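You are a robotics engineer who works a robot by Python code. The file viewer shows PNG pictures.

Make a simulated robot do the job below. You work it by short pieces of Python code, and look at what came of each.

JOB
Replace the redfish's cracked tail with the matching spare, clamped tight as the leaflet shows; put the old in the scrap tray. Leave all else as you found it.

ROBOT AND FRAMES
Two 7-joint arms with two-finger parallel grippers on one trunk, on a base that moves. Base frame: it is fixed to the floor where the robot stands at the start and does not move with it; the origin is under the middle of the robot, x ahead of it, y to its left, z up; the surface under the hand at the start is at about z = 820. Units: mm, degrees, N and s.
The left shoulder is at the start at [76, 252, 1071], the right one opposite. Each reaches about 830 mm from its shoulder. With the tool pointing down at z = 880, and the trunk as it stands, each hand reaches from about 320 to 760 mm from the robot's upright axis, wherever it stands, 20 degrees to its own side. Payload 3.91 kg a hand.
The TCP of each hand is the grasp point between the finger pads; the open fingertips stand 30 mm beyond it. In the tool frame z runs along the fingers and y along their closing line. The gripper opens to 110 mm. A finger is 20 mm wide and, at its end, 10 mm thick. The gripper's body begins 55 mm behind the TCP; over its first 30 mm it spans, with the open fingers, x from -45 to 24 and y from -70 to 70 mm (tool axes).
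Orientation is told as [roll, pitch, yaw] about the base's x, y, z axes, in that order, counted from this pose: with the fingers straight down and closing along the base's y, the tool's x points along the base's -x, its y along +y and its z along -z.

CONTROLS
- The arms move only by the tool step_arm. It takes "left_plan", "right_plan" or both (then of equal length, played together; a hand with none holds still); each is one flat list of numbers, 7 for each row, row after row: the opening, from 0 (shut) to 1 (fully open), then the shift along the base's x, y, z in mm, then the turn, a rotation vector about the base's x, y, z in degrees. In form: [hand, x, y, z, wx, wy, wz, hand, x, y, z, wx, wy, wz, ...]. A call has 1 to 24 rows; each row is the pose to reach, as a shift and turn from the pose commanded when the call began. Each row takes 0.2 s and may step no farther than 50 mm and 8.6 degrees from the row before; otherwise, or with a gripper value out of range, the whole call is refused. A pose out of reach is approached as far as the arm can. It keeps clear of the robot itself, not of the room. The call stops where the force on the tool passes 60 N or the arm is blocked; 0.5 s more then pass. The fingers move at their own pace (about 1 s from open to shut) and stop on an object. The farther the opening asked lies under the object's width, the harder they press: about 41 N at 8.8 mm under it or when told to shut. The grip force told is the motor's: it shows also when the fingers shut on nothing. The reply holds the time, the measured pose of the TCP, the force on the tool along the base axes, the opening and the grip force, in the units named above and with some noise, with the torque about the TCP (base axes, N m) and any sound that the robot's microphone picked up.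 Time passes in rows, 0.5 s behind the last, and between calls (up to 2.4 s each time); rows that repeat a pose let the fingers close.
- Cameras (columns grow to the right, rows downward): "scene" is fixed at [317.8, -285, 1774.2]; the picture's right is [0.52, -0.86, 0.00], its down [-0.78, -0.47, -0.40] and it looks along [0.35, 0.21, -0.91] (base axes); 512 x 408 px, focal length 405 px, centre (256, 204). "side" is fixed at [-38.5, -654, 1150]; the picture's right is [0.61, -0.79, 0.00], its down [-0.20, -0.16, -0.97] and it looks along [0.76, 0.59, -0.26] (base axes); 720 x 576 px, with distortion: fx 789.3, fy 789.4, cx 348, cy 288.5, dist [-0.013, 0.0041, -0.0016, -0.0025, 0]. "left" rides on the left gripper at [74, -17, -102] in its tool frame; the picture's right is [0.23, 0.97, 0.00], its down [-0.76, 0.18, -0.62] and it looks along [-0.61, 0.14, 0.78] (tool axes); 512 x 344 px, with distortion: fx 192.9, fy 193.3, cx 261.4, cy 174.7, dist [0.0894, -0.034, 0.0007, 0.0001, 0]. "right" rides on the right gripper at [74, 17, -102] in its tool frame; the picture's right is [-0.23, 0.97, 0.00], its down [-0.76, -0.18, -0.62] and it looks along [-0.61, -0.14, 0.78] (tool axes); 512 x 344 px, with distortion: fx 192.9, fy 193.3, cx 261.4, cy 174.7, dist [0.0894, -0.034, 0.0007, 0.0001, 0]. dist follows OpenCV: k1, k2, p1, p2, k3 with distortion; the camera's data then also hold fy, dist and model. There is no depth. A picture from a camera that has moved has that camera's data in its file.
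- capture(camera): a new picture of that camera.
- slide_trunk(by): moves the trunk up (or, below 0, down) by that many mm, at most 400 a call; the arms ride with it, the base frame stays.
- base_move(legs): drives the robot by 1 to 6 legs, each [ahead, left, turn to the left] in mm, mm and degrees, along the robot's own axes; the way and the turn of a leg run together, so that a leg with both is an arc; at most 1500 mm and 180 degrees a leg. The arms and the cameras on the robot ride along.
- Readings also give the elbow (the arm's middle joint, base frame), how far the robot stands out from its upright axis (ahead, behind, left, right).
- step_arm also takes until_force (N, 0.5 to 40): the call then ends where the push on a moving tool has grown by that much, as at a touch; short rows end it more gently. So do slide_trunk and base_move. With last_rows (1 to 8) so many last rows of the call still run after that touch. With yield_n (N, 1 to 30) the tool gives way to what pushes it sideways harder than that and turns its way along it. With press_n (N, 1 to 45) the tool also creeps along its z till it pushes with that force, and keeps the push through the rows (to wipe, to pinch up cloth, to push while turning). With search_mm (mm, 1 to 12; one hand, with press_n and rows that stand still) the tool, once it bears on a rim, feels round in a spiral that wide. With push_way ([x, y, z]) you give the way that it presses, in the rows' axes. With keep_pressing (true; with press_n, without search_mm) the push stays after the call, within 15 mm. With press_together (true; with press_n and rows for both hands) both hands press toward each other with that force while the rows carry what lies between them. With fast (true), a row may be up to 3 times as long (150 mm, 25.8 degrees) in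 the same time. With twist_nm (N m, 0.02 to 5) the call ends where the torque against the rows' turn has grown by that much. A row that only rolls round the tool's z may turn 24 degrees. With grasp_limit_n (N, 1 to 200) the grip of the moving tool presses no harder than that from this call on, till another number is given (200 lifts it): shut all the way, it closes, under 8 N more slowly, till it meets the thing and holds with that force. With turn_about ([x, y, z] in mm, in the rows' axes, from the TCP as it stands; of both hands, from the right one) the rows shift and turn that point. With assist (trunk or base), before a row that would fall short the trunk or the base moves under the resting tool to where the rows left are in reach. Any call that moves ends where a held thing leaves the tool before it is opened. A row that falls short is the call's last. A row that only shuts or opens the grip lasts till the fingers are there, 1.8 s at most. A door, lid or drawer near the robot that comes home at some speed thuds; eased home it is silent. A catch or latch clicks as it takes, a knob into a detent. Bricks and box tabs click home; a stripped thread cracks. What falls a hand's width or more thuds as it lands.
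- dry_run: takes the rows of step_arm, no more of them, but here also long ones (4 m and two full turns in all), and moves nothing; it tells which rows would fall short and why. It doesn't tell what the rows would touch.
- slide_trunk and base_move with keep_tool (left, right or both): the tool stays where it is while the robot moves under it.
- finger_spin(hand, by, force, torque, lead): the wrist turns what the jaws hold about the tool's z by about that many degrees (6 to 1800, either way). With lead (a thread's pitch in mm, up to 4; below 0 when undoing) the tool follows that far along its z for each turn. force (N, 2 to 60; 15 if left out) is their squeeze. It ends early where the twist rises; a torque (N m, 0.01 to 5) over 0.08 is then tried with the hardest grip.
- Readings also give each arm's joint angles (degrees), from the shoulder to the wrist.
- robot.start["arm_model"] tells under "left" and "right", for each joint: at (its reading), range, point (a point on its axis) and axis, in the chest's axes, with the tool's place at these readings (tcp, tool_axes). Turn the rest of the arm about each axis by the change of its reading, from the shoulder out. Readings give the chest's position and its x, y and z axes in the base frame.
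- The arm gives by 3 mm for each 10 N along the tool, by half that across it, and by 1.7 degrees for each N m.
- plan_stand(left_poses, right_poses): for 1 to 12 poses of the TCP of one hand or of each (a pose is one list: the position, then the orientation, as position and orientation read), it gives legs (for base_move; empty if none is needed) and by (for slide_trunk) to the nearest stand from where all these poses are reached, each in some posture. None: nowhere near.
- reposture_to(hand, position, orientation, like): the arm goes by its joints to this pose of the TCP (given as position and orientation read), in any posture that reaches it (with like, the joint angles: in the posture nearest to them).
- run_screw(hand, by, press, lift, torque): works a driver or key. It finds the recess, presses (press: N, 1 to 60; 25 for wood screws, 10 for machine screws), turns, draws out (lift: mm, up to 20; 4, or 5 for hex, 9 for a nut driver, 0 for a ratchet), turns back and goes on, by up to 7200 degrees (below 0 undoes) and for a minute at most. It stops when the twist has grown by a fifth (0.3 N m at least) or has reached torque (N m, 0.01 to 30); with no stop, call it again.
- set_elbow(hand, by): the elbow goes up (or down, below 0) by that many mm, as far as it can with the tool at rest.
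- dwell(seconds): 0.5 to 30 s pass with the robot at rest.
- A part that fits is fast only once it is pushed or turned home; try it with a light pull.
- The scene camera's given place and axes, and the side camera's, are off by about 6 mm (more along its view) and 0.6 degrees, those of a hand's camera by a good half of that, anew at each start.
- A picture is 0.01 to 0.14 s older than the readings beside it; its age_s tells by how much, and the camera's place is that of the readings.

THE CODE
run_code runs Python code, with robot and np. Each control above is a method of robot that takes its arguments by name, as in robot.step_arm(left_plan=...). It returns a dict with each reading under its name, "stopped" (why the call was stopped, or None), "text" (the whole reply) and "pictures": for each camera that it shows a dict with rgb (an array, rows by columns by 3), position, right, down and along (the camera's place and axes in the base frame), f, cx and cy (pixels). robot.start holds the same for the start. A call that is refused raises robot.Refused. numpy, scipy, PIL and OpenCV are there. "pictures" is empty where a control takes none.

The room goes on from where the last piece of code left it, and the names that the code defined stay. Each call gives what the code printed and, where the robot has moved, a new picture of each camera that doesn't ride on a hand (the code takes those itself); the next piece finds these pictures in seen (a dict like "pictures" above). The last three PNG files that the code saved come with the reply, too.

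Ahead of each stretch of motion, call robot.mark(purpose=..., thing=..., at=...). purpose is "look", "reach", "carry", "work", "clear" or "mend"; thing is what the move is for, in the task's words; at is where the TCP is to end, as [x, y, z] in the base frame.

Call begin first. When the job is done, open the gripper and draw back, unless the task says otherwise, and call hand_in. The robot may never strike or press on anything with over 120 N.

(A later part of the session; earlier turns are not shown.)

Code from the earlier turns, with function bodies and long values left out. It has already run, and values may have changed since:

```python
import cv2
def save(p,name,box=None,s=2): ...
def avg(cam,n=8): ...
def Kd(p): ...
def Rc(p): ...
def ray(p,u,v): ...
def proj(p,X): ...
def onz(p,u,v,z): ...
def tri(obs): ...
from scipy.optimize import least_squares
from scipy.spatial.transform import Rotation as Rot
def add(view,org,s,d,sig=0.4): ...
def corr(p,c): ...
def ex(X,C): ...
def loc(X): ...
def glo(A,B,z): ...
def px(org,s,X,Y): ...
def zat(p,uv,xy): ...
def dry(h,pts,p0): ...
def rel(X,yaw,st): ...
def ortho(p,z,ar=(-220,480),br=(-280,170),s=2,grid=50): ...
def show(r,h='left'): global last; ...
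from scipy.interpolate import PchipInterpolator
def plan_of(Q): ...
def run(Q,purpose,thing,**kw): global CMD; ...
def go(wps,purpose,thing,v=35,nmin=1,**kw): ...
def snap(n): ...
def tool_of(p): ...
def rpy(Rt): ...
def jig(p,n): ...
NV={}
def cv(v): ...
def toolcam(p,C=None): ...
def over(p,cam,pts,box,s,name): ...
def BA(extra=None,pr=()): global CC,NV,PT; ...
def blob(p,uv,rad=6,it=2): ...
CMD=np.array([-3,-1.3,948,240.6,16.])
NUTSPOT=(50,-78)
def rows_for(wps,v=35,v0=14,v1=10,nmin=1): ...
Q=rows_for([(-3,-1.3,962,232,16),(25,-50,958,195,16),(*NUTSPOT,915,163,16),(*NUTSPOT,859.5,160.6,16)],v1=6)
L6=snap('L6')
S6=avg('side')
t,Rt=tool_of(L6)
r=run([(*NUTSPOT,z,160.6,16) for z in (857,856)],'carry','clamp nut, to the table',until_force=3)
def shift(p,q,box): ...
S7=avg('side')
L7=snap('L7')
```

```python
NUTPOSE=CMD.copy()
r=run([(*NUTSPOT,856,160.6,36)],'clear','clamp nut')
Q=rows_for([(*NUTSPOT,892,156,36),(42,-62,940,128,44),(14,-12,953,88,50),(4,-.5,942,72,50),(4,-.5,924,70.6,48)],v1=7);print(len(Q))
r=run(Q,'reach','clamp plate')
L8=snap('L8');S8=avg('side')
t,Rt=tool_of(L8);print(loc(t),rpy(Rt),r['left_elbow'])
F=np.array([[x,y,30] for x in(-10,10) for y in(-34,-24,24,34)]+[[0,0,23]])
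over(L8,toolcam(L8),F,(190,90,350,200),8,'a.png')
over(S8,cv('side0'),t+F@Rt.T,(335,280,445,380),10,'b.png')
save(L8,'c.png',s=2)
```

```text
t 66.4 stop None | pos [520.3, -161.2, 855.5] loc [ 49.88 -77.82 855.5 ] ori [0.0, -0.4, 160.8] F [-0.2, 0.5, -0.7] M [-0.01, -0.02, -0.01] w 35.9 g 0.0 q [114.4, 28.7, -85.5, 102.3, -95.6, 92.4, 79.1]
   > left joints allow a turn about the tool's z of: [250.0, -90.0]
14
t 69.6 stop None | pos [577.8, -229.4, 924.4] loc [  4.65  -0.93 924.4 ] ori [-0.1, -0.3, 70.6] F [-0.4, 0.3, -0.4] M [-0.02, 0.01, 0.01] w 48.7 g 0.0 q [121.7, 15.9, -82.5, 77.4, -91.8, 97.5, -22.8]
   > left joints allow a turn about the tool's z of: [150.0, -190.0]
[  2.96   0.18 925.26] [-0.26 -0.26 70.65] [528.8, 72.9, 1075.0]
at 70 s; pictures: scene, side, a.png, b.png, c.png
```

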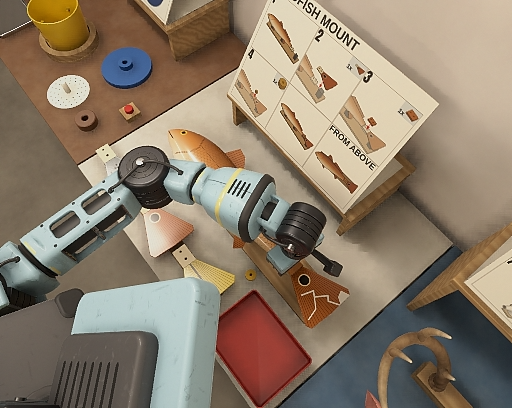

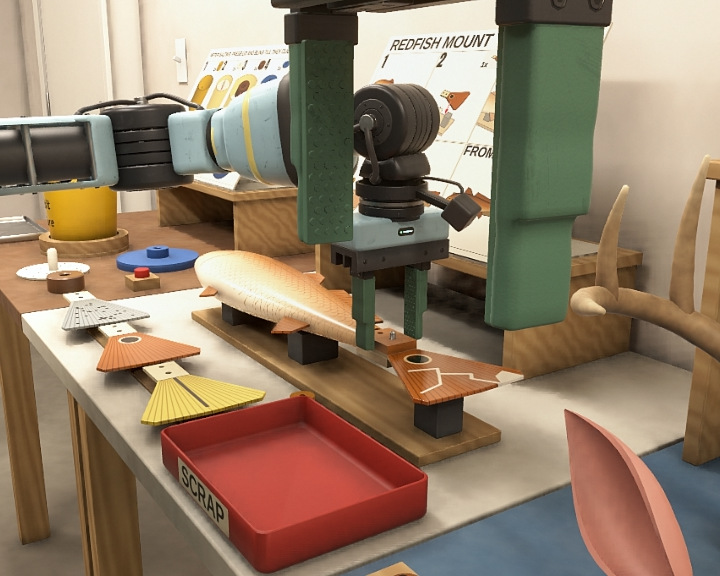

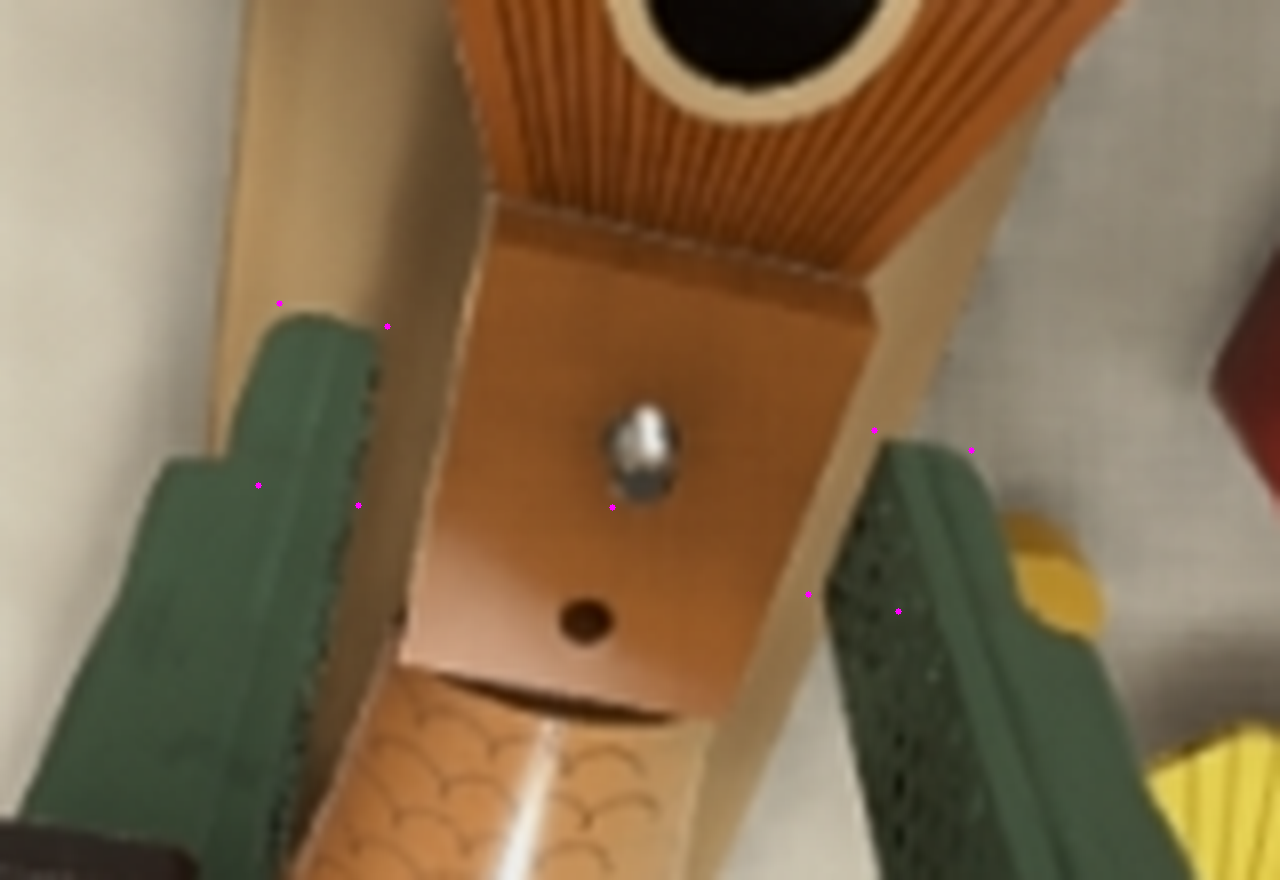

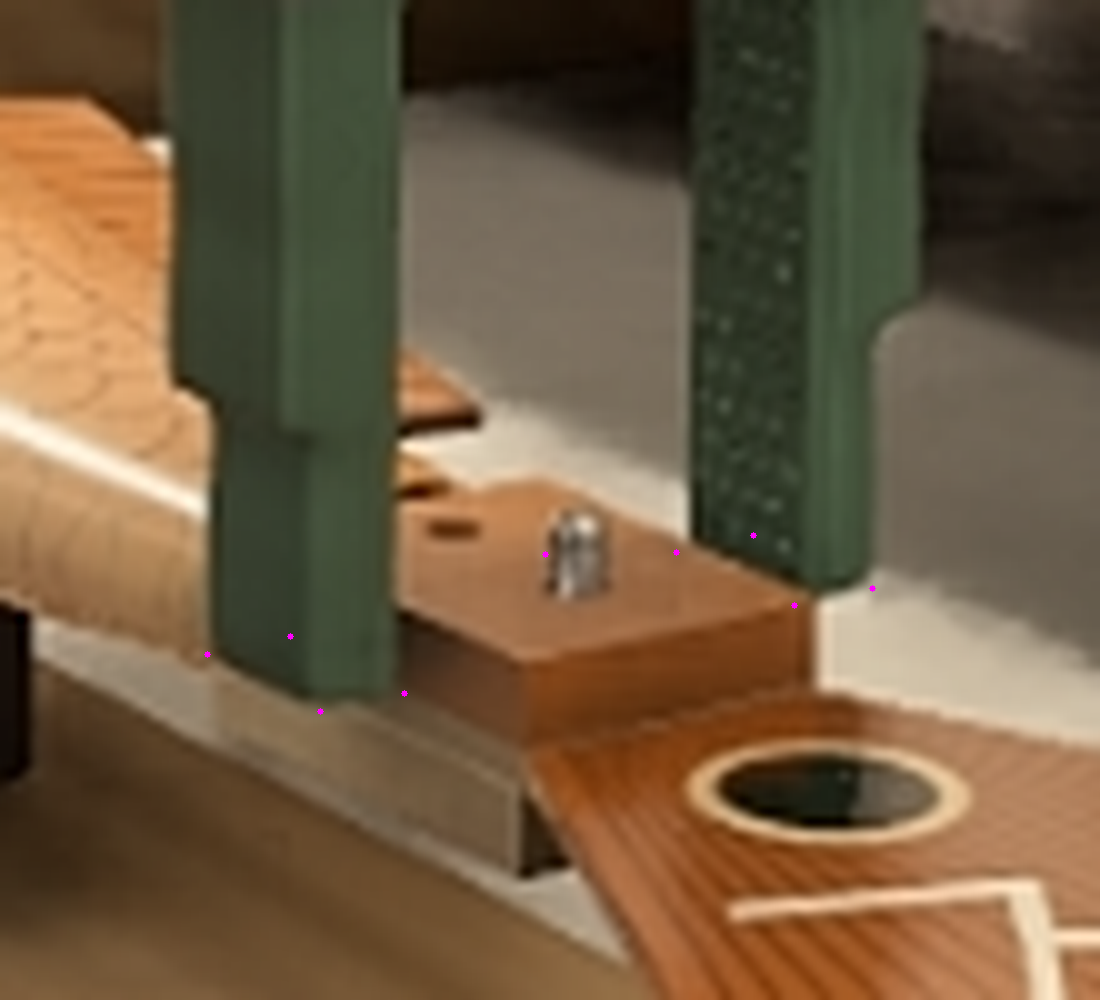

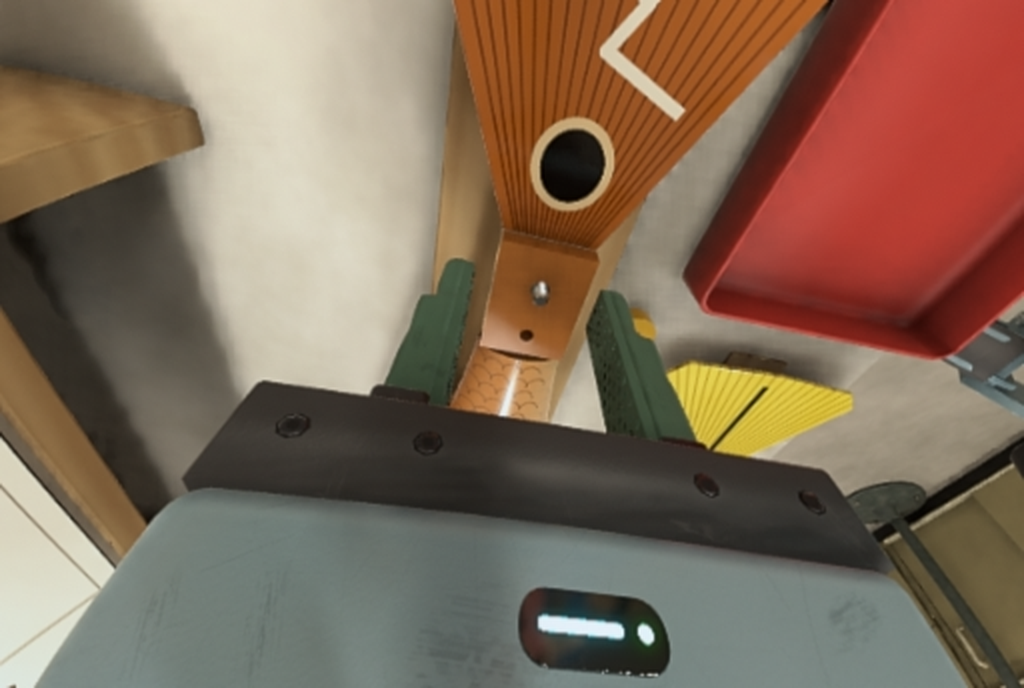

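```python
add('L8',(190,90),8,dict(pD5=(492,244),pA5=(877,328),pB5=(718,719),pC5=(399,662),ph5=(587,621),stud=(641,486)),0.35)
add('side0',(335,280),10,dict(pA5=(525,661),pD5=(816,600),pC5=(540,478),stud=(579,513)),0.45)
add('L8',(0,0),2,dict(yline=(767,388)),0.6)
BA(ex,['nut5','ph5','pA5','pC5','pD5','stud','n1','n2','brd1'])
t,Rt=tool_of(jig(L8,NV['L8']));print(loc(t),rpy(Rt))
for k in ['ph5','pA5','pC5','pD5','stud']: print(k,Rt.T@(PT[k]-t))
TC=toolcam(L8)
for u in [(492,244),(877,328),(718,719),(399,662),(587,621),(643,441)]: print(onz(TC,*px((190,90),8,*u),24.5))
```

```text
cost 47.84374345202488 [-2.7  -1.85 -3.8   0.12  0.35  0.05] [ 2.44 -0.2  -6.43  0.13  0.03  0.09] w [0.28 0.96 2.36]
L0 [ 0.66 -1.93 -0.1   0.01  0.   -0.08]
R0 [ 0.43  0.48  0.32  0.04 -0.03  0.06]
L1 [-0.12  0.4  -0.13 -0.05  0.03  0.  ]
L2 [-0.    0.15 -0.21 -0.01 -0.01  0.07]
L3 [-0.45  0.02 -0.14 -0.01  0.02 -0.05]
L4 [-0.25  0.5   0.52  0.14  0.04 -0.02]
L5 [ 0.36 -0.79 -0.18 -0.07 -0.06 -0.01]
L8 [ 0.2  -0.05  0.12  0.02  0.01 -0.02]
nut5 [ -3.78  -0.49 928.  ] [('side0', 0.1), ('L5', 0.1)]
ph5 [ 17.97  -0.52 900.99] [('side0', 0.1), ('L5', 0.0), ('L8', 0.0)]
pA5 [-19.58 -18.22 900.99] [('L8', 0.1), ('side0', 0.2)]
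pC5 [ 28.04  17.5  900.64] [('L8', 0.0), ('side0', 0.0)]
pD5 [-19.48  16.8  900.98] [('L8', 0.1), ('side0', 0.3)]
stud [ -3.53  -0.5  908.63] [('L8', 0.0), ('side0', 0.0)]
n1 [ 347.73 -170.36  842.25] [('side0', 0.3), ('L0', 0.3), ('scene0', 0.1)]
n2 [ 369.84 -169.82  842.21] [('side0', 0.1), ('L0', 0.1)]
brd1 [-111.59  -49.79  831.87] [('side0', 0.1), ('L0', 0.2), ('R0', 0.5), ('L1', 0.4)]
[  2.98   0.38 925.38] [-0.25 -0.28 70.63]
ph5 [-14.87   1.    24.45]
pA5 [22.66 18.72 24.2 ]
pC5 [-24.93 -17.03  24.93]
pD5 [ 22.58 -16.3   24.36]
stud [ 6.59  0.96 16.71]
[ 22.46 -16.24  24.5 ]
[22.58 18.78 24.5 ]
[-24.41  17.85  24.5 ]
[-24.61 -17.03  24.5 ]
[-14.86   1.01  24.5 ]
[ 6.83  1.32 24.5 ]
at 70 s; pictures: none, as the robot has not moved
```

```python
r=run([(4,-1.4,922.3,70.6,42),(4,-1.4,922.3,70.6,26)],'reach','clamp plate')
L9=snap('L9');S9=avg('side');PLATEPOSE=CMD.copy()
t,Rt=tool_of(L9);print(loc(t),rpy(Rt))
save(L9,'a.png',(190,90,350,200),8);save(S9,'b.png',(335,280,445,380),10)
```

```text
t 70.3 stop None | pos [576.8, -230.6, 923.9] loc [  3.18  -1.47 923.9 ] ori [-0.1, -0.4, 70.6] F [-0.5, -0.1, 2.2] M [-0.03, 0.03, 0.0] w 34.9 g 38.9 q [121.6, 15.9, -82.5, 77.5, -91.8, 97.5, -22.7]
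   > left joints allow a turn about the tool's z of: [150.0, -190.0]
[  3.19  -1.38 924.64] [-0.1  -0.29 70.68]
at 70 s; pictures: scene, side, a.png, b.png
```

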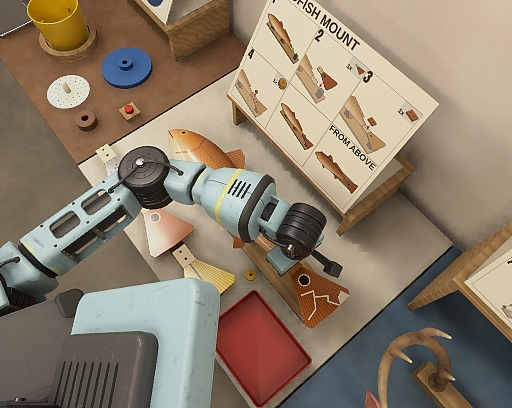

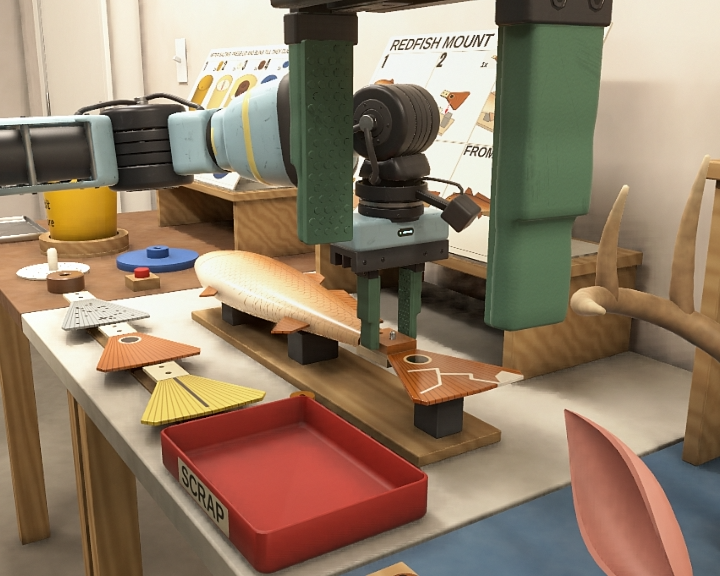

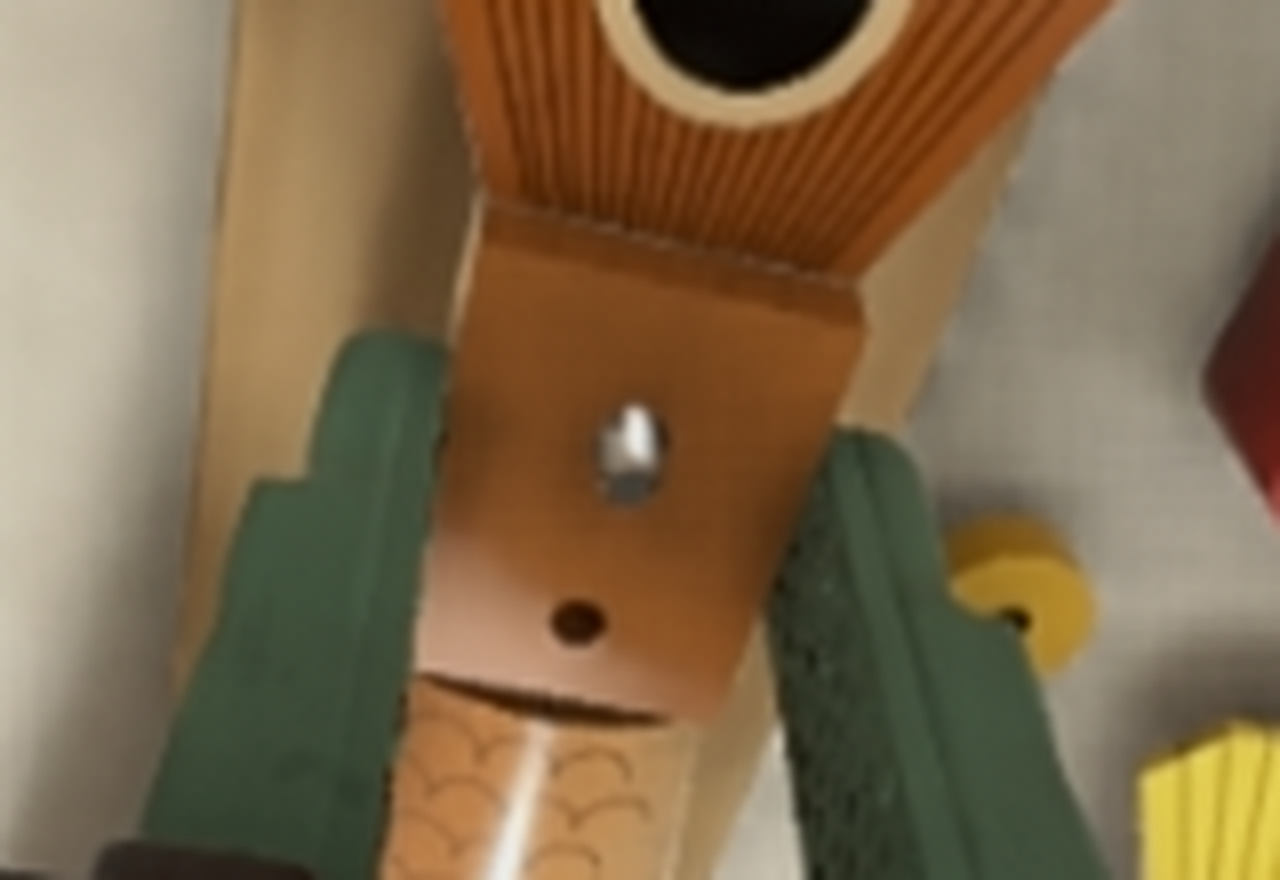

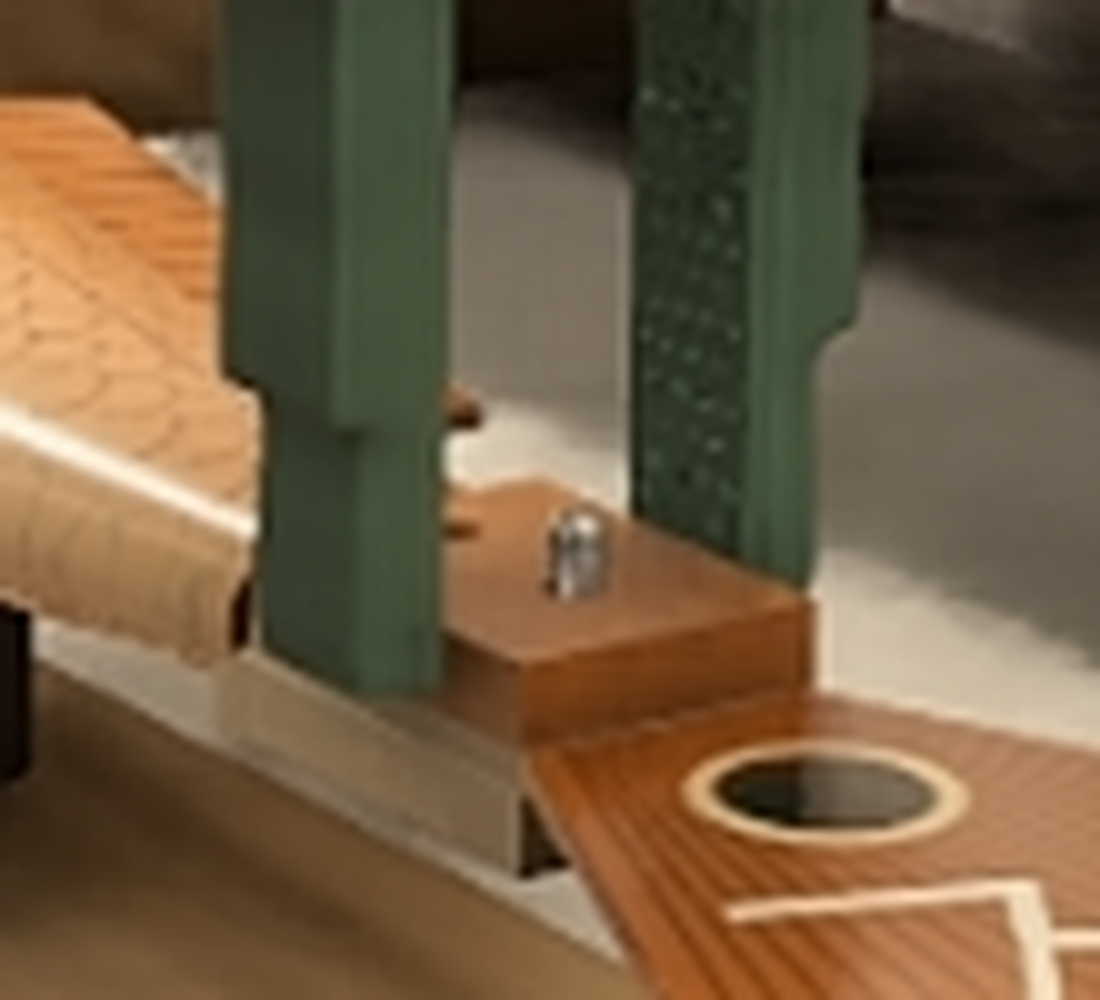

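```python
r=run([(4,-1.4,z,70.6,26) for z in (927,934,942,950)],'carry','clamp plate, off the stud')
L10=snap('L10');S10=avg('side',3)
s=shift(S9,S10,(402,350,470,398));print('tail shift',s)
PLSPOT=(170,-108)
if np.abs(s[0]).max()<1.5 and r['left_gripper_width']>33 and not r['stopped']:
    Q=rows_for([(40,-40,960,48,26),(150,-104,950,12,26),(*PLSPOT,905,0,26),(*PLSPOT,852.5,0,26)],v=40,v0=20,v1=6);print(len(Q),robot.dry_run(left_plan=plan_of(Q))['text'])
    r=run(Q,'carry','clamp plate, to the table')
    L11=snap('L11');S11=avg('side',3)
    t,Rt=tool_of(L11);print(loc(t),rpy(Rt),r['left_elbow'])
    save(L11,'c.png',(150,60,390,220),5)
save(L10,'a.png',(190,70,350,200),7);save(S10,'b.png',(335,280,445,380),10)
```

```text
t 71.6 stop None | pos [576.5, -229.8, 950.6] loc [  3.84  -2.02 950.6 ] ori [0.0, -0.4, 70.6] F [0.4, 0.3, 0.2] M [0.0, 0.0, 0.02] w 34.9 g 38.4 q [123.8, 15.5, -81.3, 76.8, -90.2, 99.8, -22.8]
   > left joints allow a turn about the tool's z of: [140.0, -190.0]
tail shift (array([-0.01, -0.01]), 0.937)
13 every row is in reach
t 74.5 stop None | pos [531.8, -37.7, 853.2] loc [ 170.18 -107.99  853.2 ] ori [0.1, -0.1, 0.5] F [0.7, 0.5, 0.8] M [0.02, -0.01, 0.0] w 34.9 g 38.0 q [109.8, 50.1, -81.2, 118.3, -96.9, 93.4, -87.0]
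   > left joints allow a turn about the tool's z of: [80.0, -260.0]
[ 169.12 -108.89  854.2 ] [ 0.15 -0.2   0.49] [516.4, 268.6, 1029.4]
at 75 s; pictures: scene, side, c.png, a.png, b.png
```

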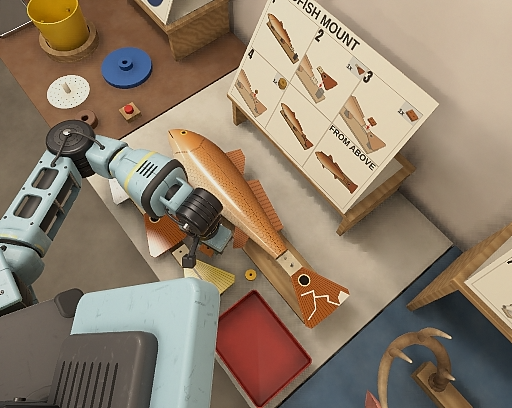

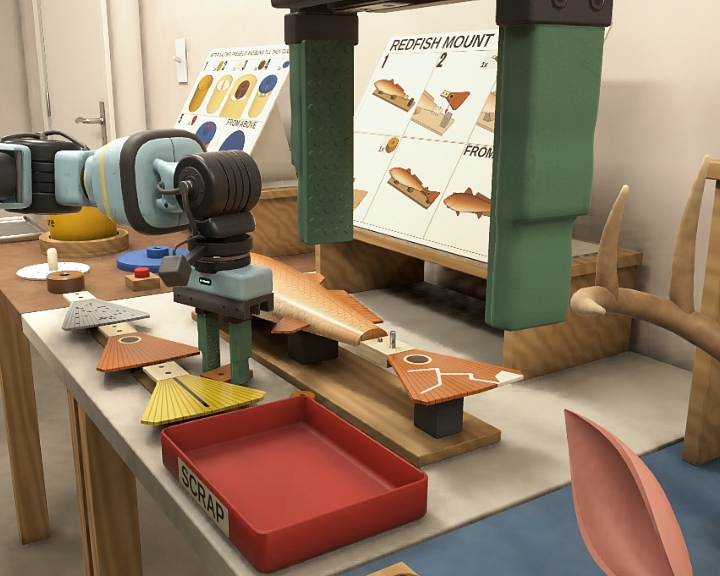

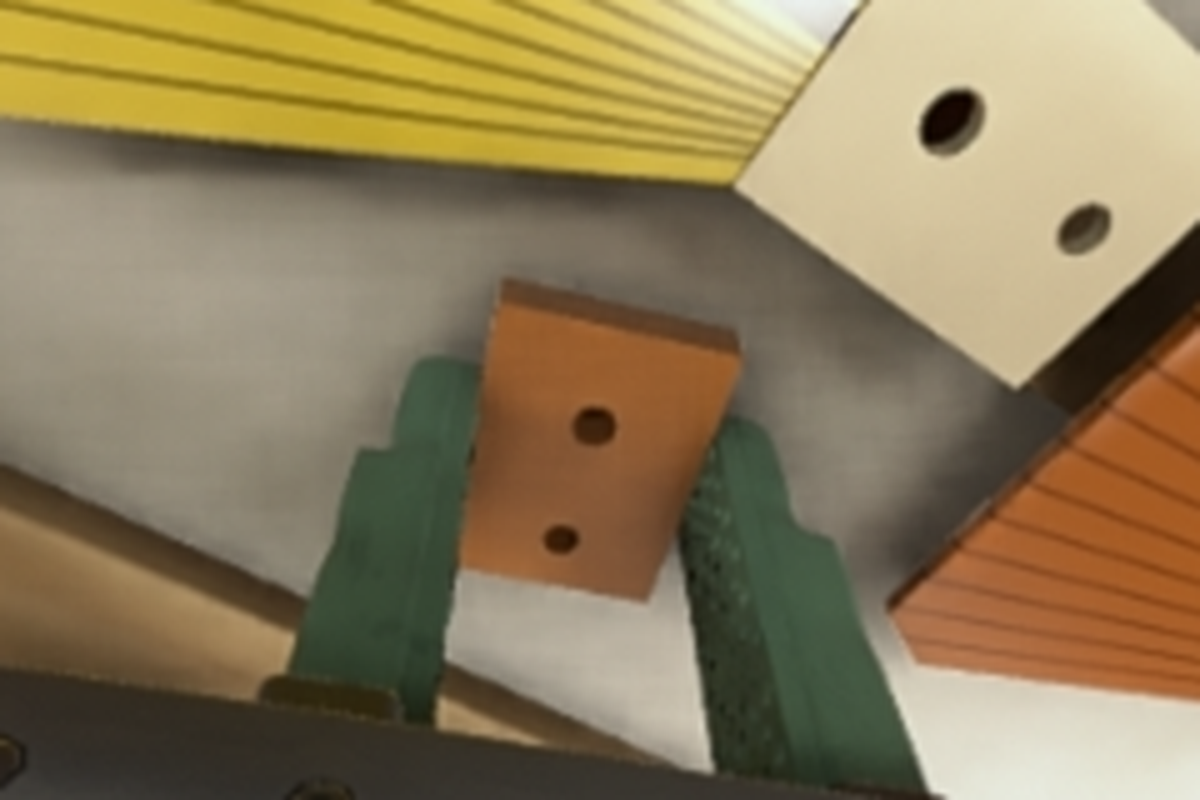

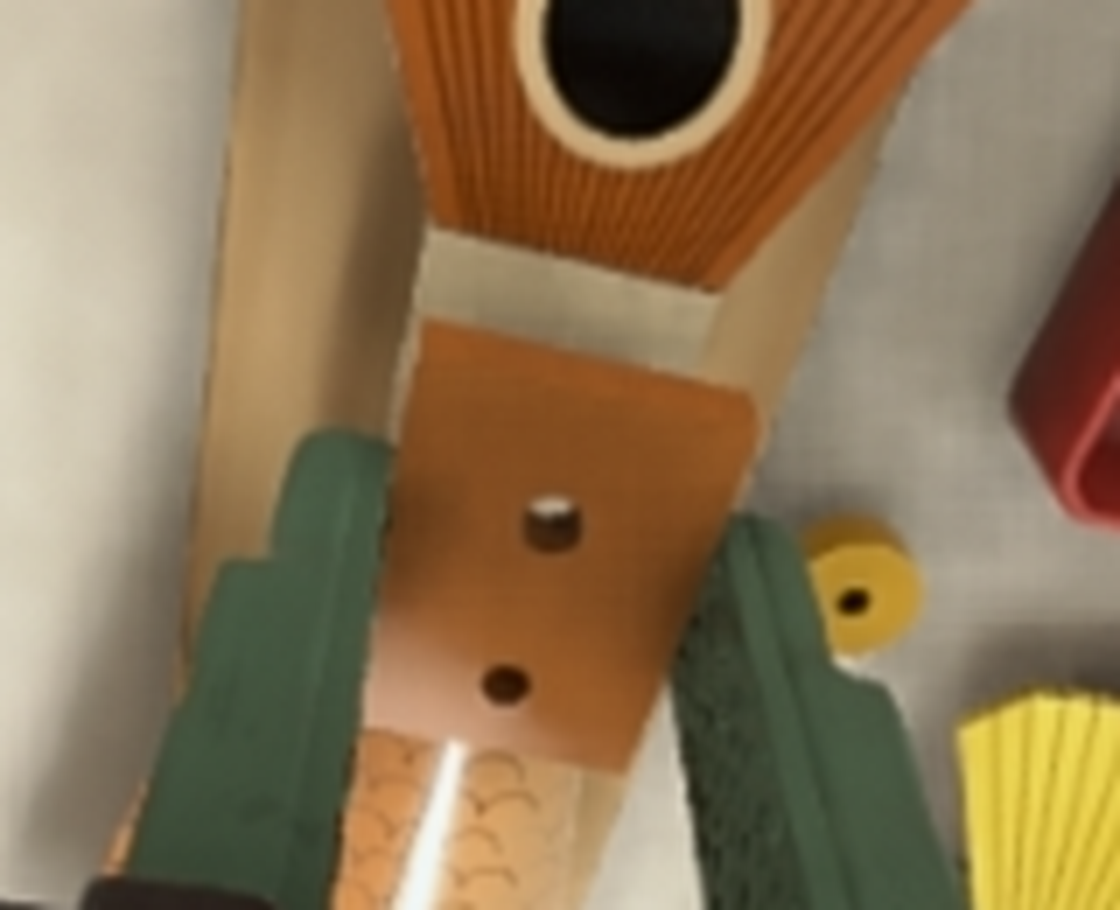

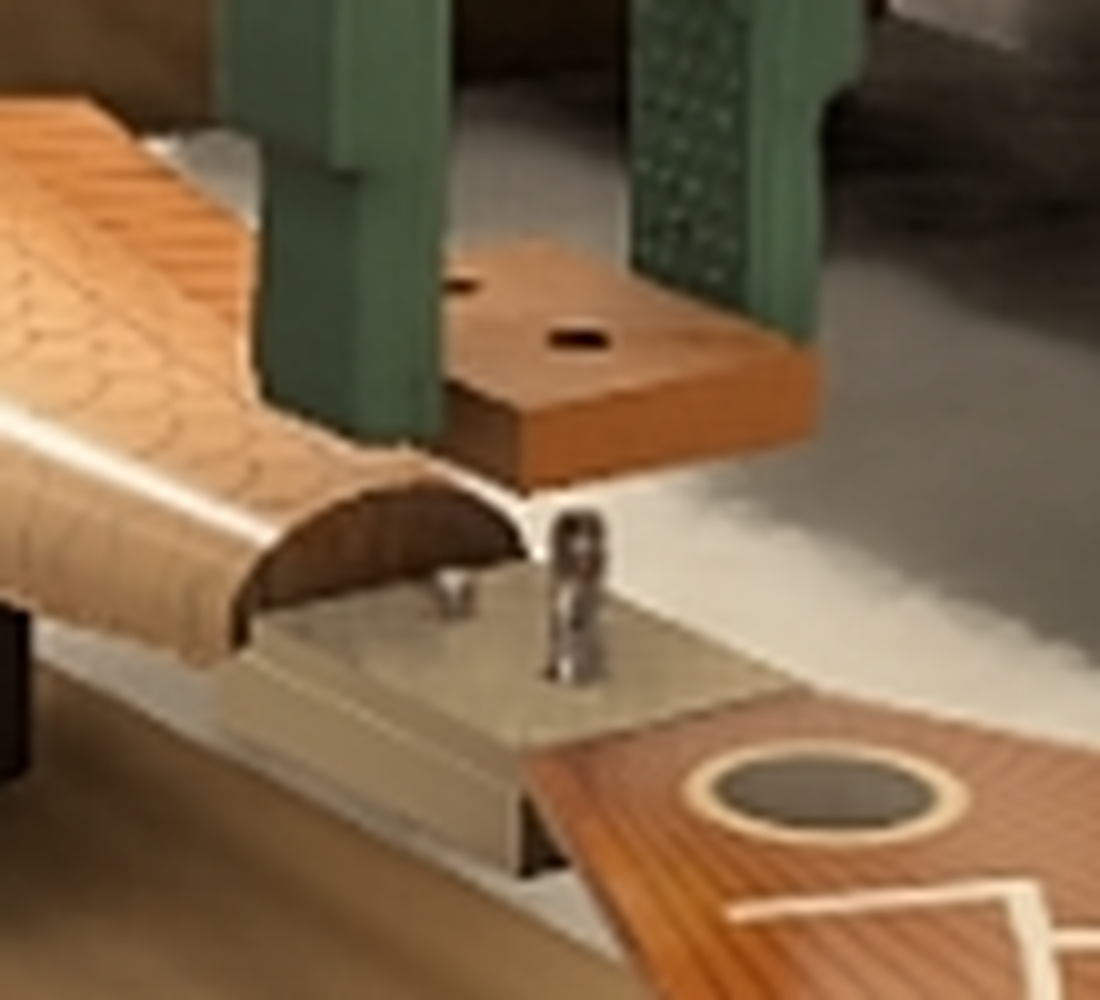

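```python
r=run([(*PLSPOT,851.8,0,46)],'clear','clamp plate')
Q=rows_for([(*PLSPOT,905,0,46),(150,-104,946,12,46),(30,-26,956,54,48),(-7,-1.4,944,70.6,48),(-7,-1.4,917.8,70.6,46)],v=42,v1=6);print(len(Q))
r=run(Q,'reach','cracked tail')
L12=snap('L12');S12=avg('side')
t,Rt=tool_of(L12);print(loc(t),rpy(Rt),r['left_elbow'])
F=np.array([[x,y,30] for x in(-10,10) for y in(-33,-23,23,33)]+[[0,0,26.5]])
over(L12,toolcam(L12),F,(190,90,350,200),8,'a.png')
over(S12,cv('side0'),t+F@Rt.T,(335,280,445,380),10,'b.png')
```

```text
t 75.1 stop None | pos [532.8, -37.3, 852.6] loc [ 170.89 -107.18  852.6 ] ori [0.1, -0.2, 0.0] F [-0.1, 0.2, 0.6] M [0.02, -0.01, 0.02] w 46.0 g 0.1 q [109.7, 50.2, -81.3, 118.3, -97.0, 93.3, -87.5]
   > left joints allow a turn about the tool's z of: [80.0, -260.0]
14
t 78.3 stop None | pos [574.8, -239.1, 919.0] loc [ -5.5   -0.54 919.  ] ori [0.1, -0.3, 70.7] F [0.0, -0.8, -0.6] M [0.0, -0.02, 0.01] w 46.0 g 0.2 q [120.8, 14.1, -82.3, 75.9, -92.7, 97.5, -22.6]
   > left joints allow a turn about the tool's z of: [150.0, -190.0]
[ -6.53  -1.72 920.28] [ 0.2  -0.56 70.76] [523.9, 60.4, 1070.7]
at 78 s; pictures: scene, side, a.png, b.png
```

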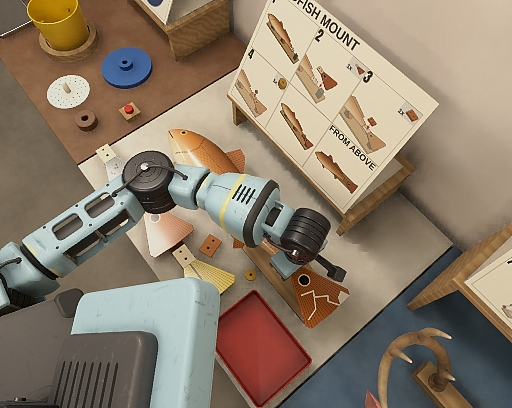

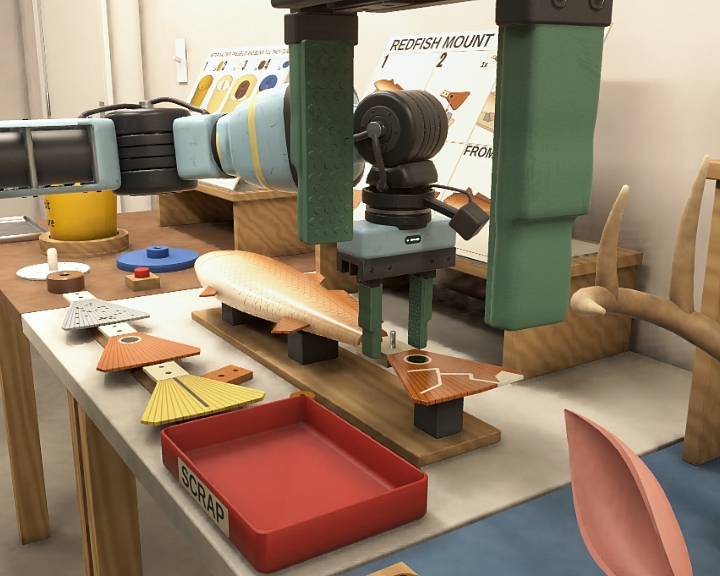

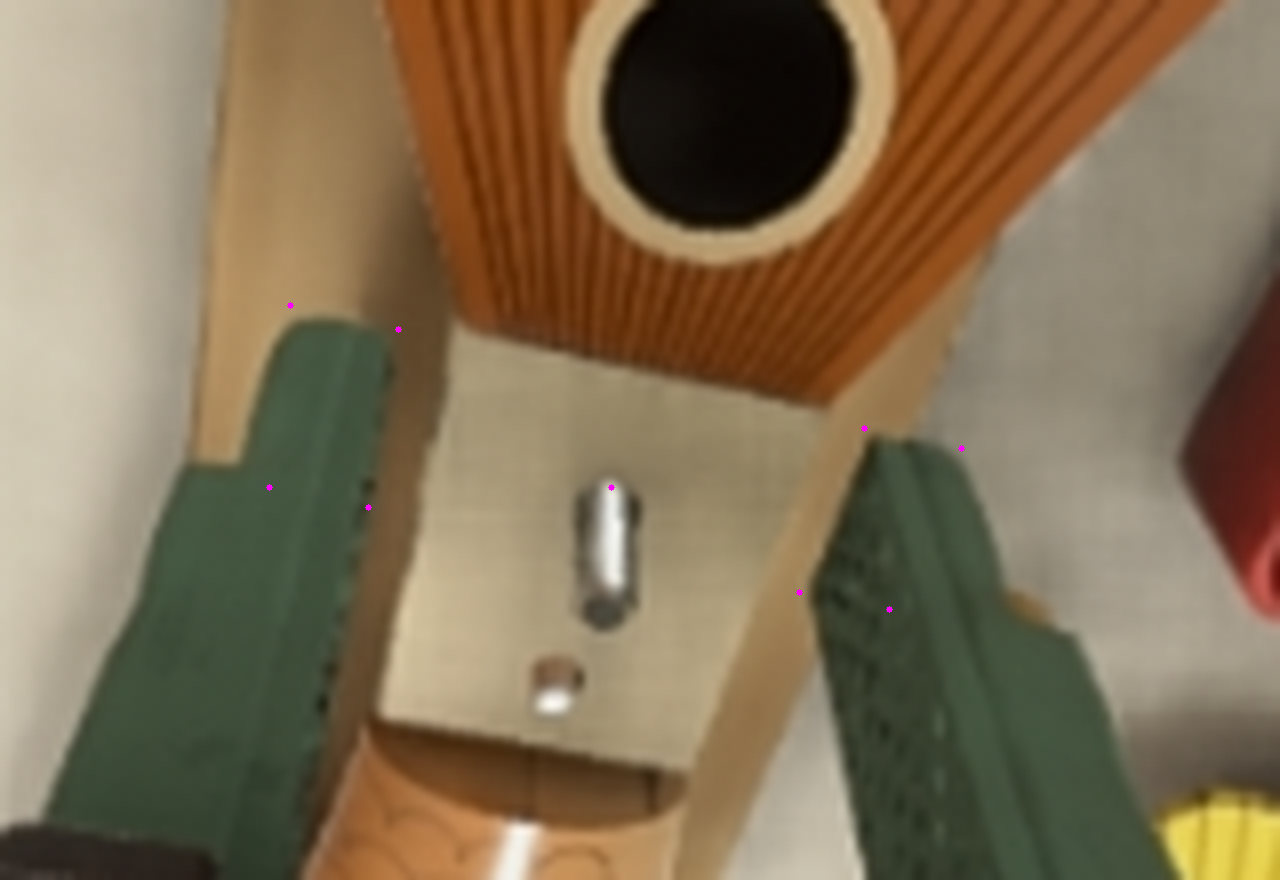

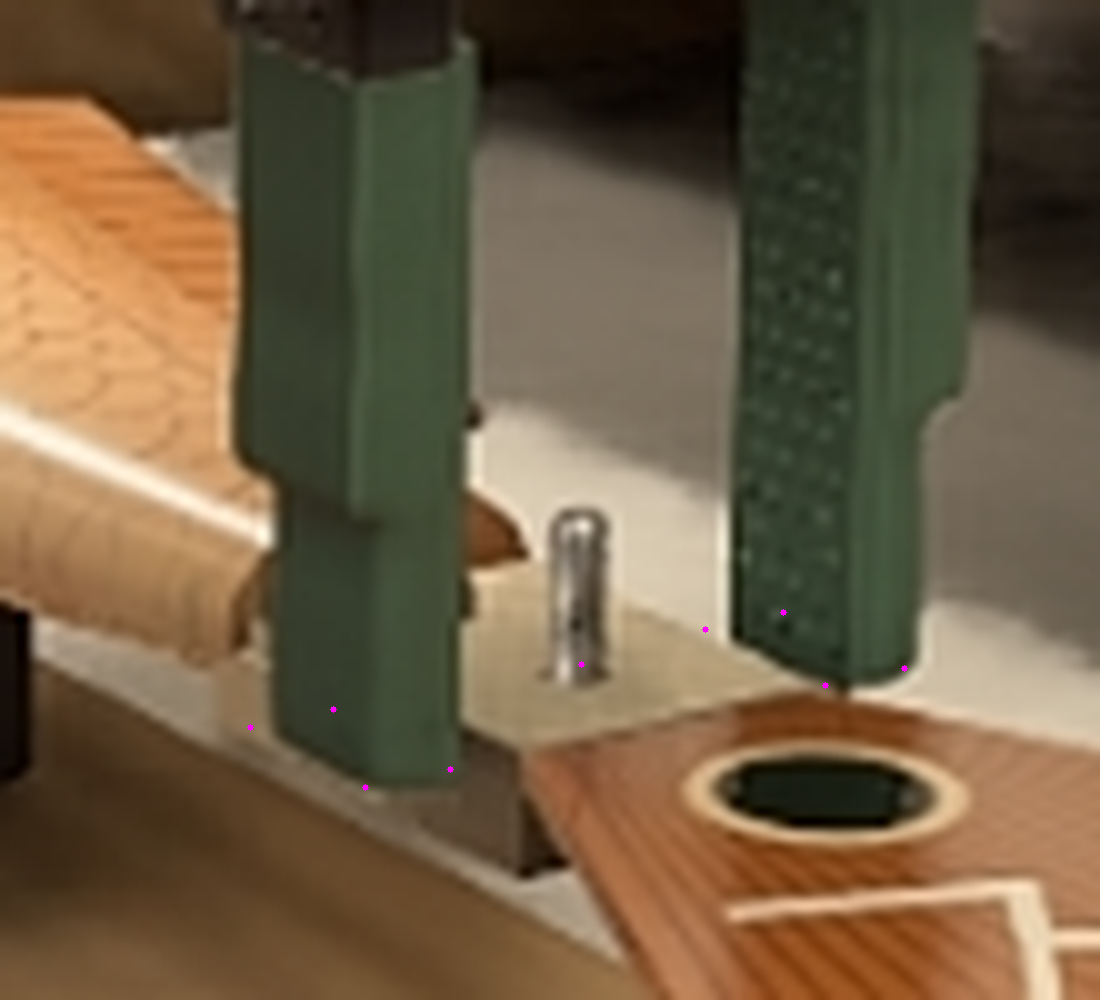

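```python
t8,R8=tool_of(jig(L8,NV['L8']));SD=cv('side0');TC=toolcam(L8)
def handpose(S,L,feats):
    s,c=shift(S8,S,(335,225,448,272))
    Bp=np.array([20,0,-66.])
    def f(x):
        R=Rot.from_rotvec(np.radians(x[3:])).as_matrix()@R8;t=t8+x[:3]
        r=list((proj(SD,t+R@Bp)[0]-proj(SD,t8+R8@Bp)[0]-s)/.2)
        for X,u in feats: r+=list((proj(TC,R.T@(X-t))[0]-u)/.25)
        return r+list(x[3:]/.15)
    o=least_squares(f,np.zeros(6));R=Rot.from_rotvec(np.radians(o.x[3:])).as_matrix()@R8
    print('side',s,c,'cost',round(o.cost,2),'hand',loc(t8+o.x[:3]),rpy(R),'tips',loc(t8+o.x[:3]+R@[0,0,30]));return t8+o.x[:3],R
t,Rt=handpose(S9,L9,[(PT['stud'],px((190,90),8,628,488))])
t,Rt=handpose(S12,L12,[(PT['stud'],px((190,90),8,603,610))])
print(Rt.T@(PT['stud']-t))
zt=t[2]-892
for u in [(455,323),(832,409),(690,771),(378,715),(609,510),(557,678)]: print(onz(TC,*px((190,90),8,*u),zt))
```

```text
side [-0.55  0.56] 0.956 cost 0.22 hand [  2.61  -0.7  925.08] [-0.2  -0.32 70.64] tips [  2.78  -0.59 895.08]
side [6.59 8.09] 0.951 cost 3.89 hand [ -7.76  -0.41 919.91] [-0.1  -0.47 70.68] tips [ -7.51  -0.36 889.92]
[-4.14  0.11 11.32]
[ 12.88 -18.    27.91]
[12.35 18.56 27.91]
[-35.29  17.95  27.91]
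[-35.22 -18.04  27.91]
[-3.4   0.57 27.91]
[-25.55   0.18  27.91]
at 78 s; pictures: none, as the robot has not moved
```

```python
r=run([(-7,-1.6,916.3,70.6,43),(-7,-1.6,916.2,70.6,40),(-7,-1.6,916.2,70.6,26)],'reach','cracked tail')
L13=snap('L13');S13=avg('side',3);TAILPOSE=CMD.copy()
r=run([(-7,-1.6,z,70.6,26) for z in (920,925,930,935,940,945)],'carry','cracked tail, off the stud',until_force=10)
L14=snap('L14');S14=avg('side',3)
save(L13,'a.png',(190,90,350,200),8);save(L14,'b.png',(190,90,350,200),8)
save(np.vstack([S13['rgb'][290:410,340:540],S14['rgb'][290:410,340:540]]),'c.png',None,5)
```

```text
t 79.1 stop None | pos [573.5, -239.0, 916.3] loc [ -5.84  -1.8  916.3 ] ori [0.1, -0.3, 70.6] F [0.3, -0.3, 0.0] M [-0.02, -0.02, -0.11] w 35.7 g 40.2 q [120.6, 14.2, -82.3, 75.9, -92.8, 97.4, -22.7]
   > left joints allow a turn about the tool's z of: [150.0, -190.0]
t 80.2 stop stopped in row 3 (left hand): the force on the tool changed by as much as was asked; the commanded pose now lies on the row's line, as far along as the tool got | pos [573.5, -239.0, 916.3] loc [ -5.84  -1.8  916.3 ] ori [0.2, -0.5, 70.6] F [2.6, 1.7, -0.4] M [-0.05, -0.05, -0.15] w 35.7 g 40.2 q [120.6, 14.1, -82.3, 75.8, -92.8, 97.5, -22.8]
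   > left joints allow a turn about the tool's z of: [150.0, -190.0]
   > stopped in row 3 (left hand): the force on the tool changed by as much as was asked; the commanded pose now lies on the row's line, as far along as the tool got
at 80 s; pictures: scene, side, a.png, b.png, c.png
```

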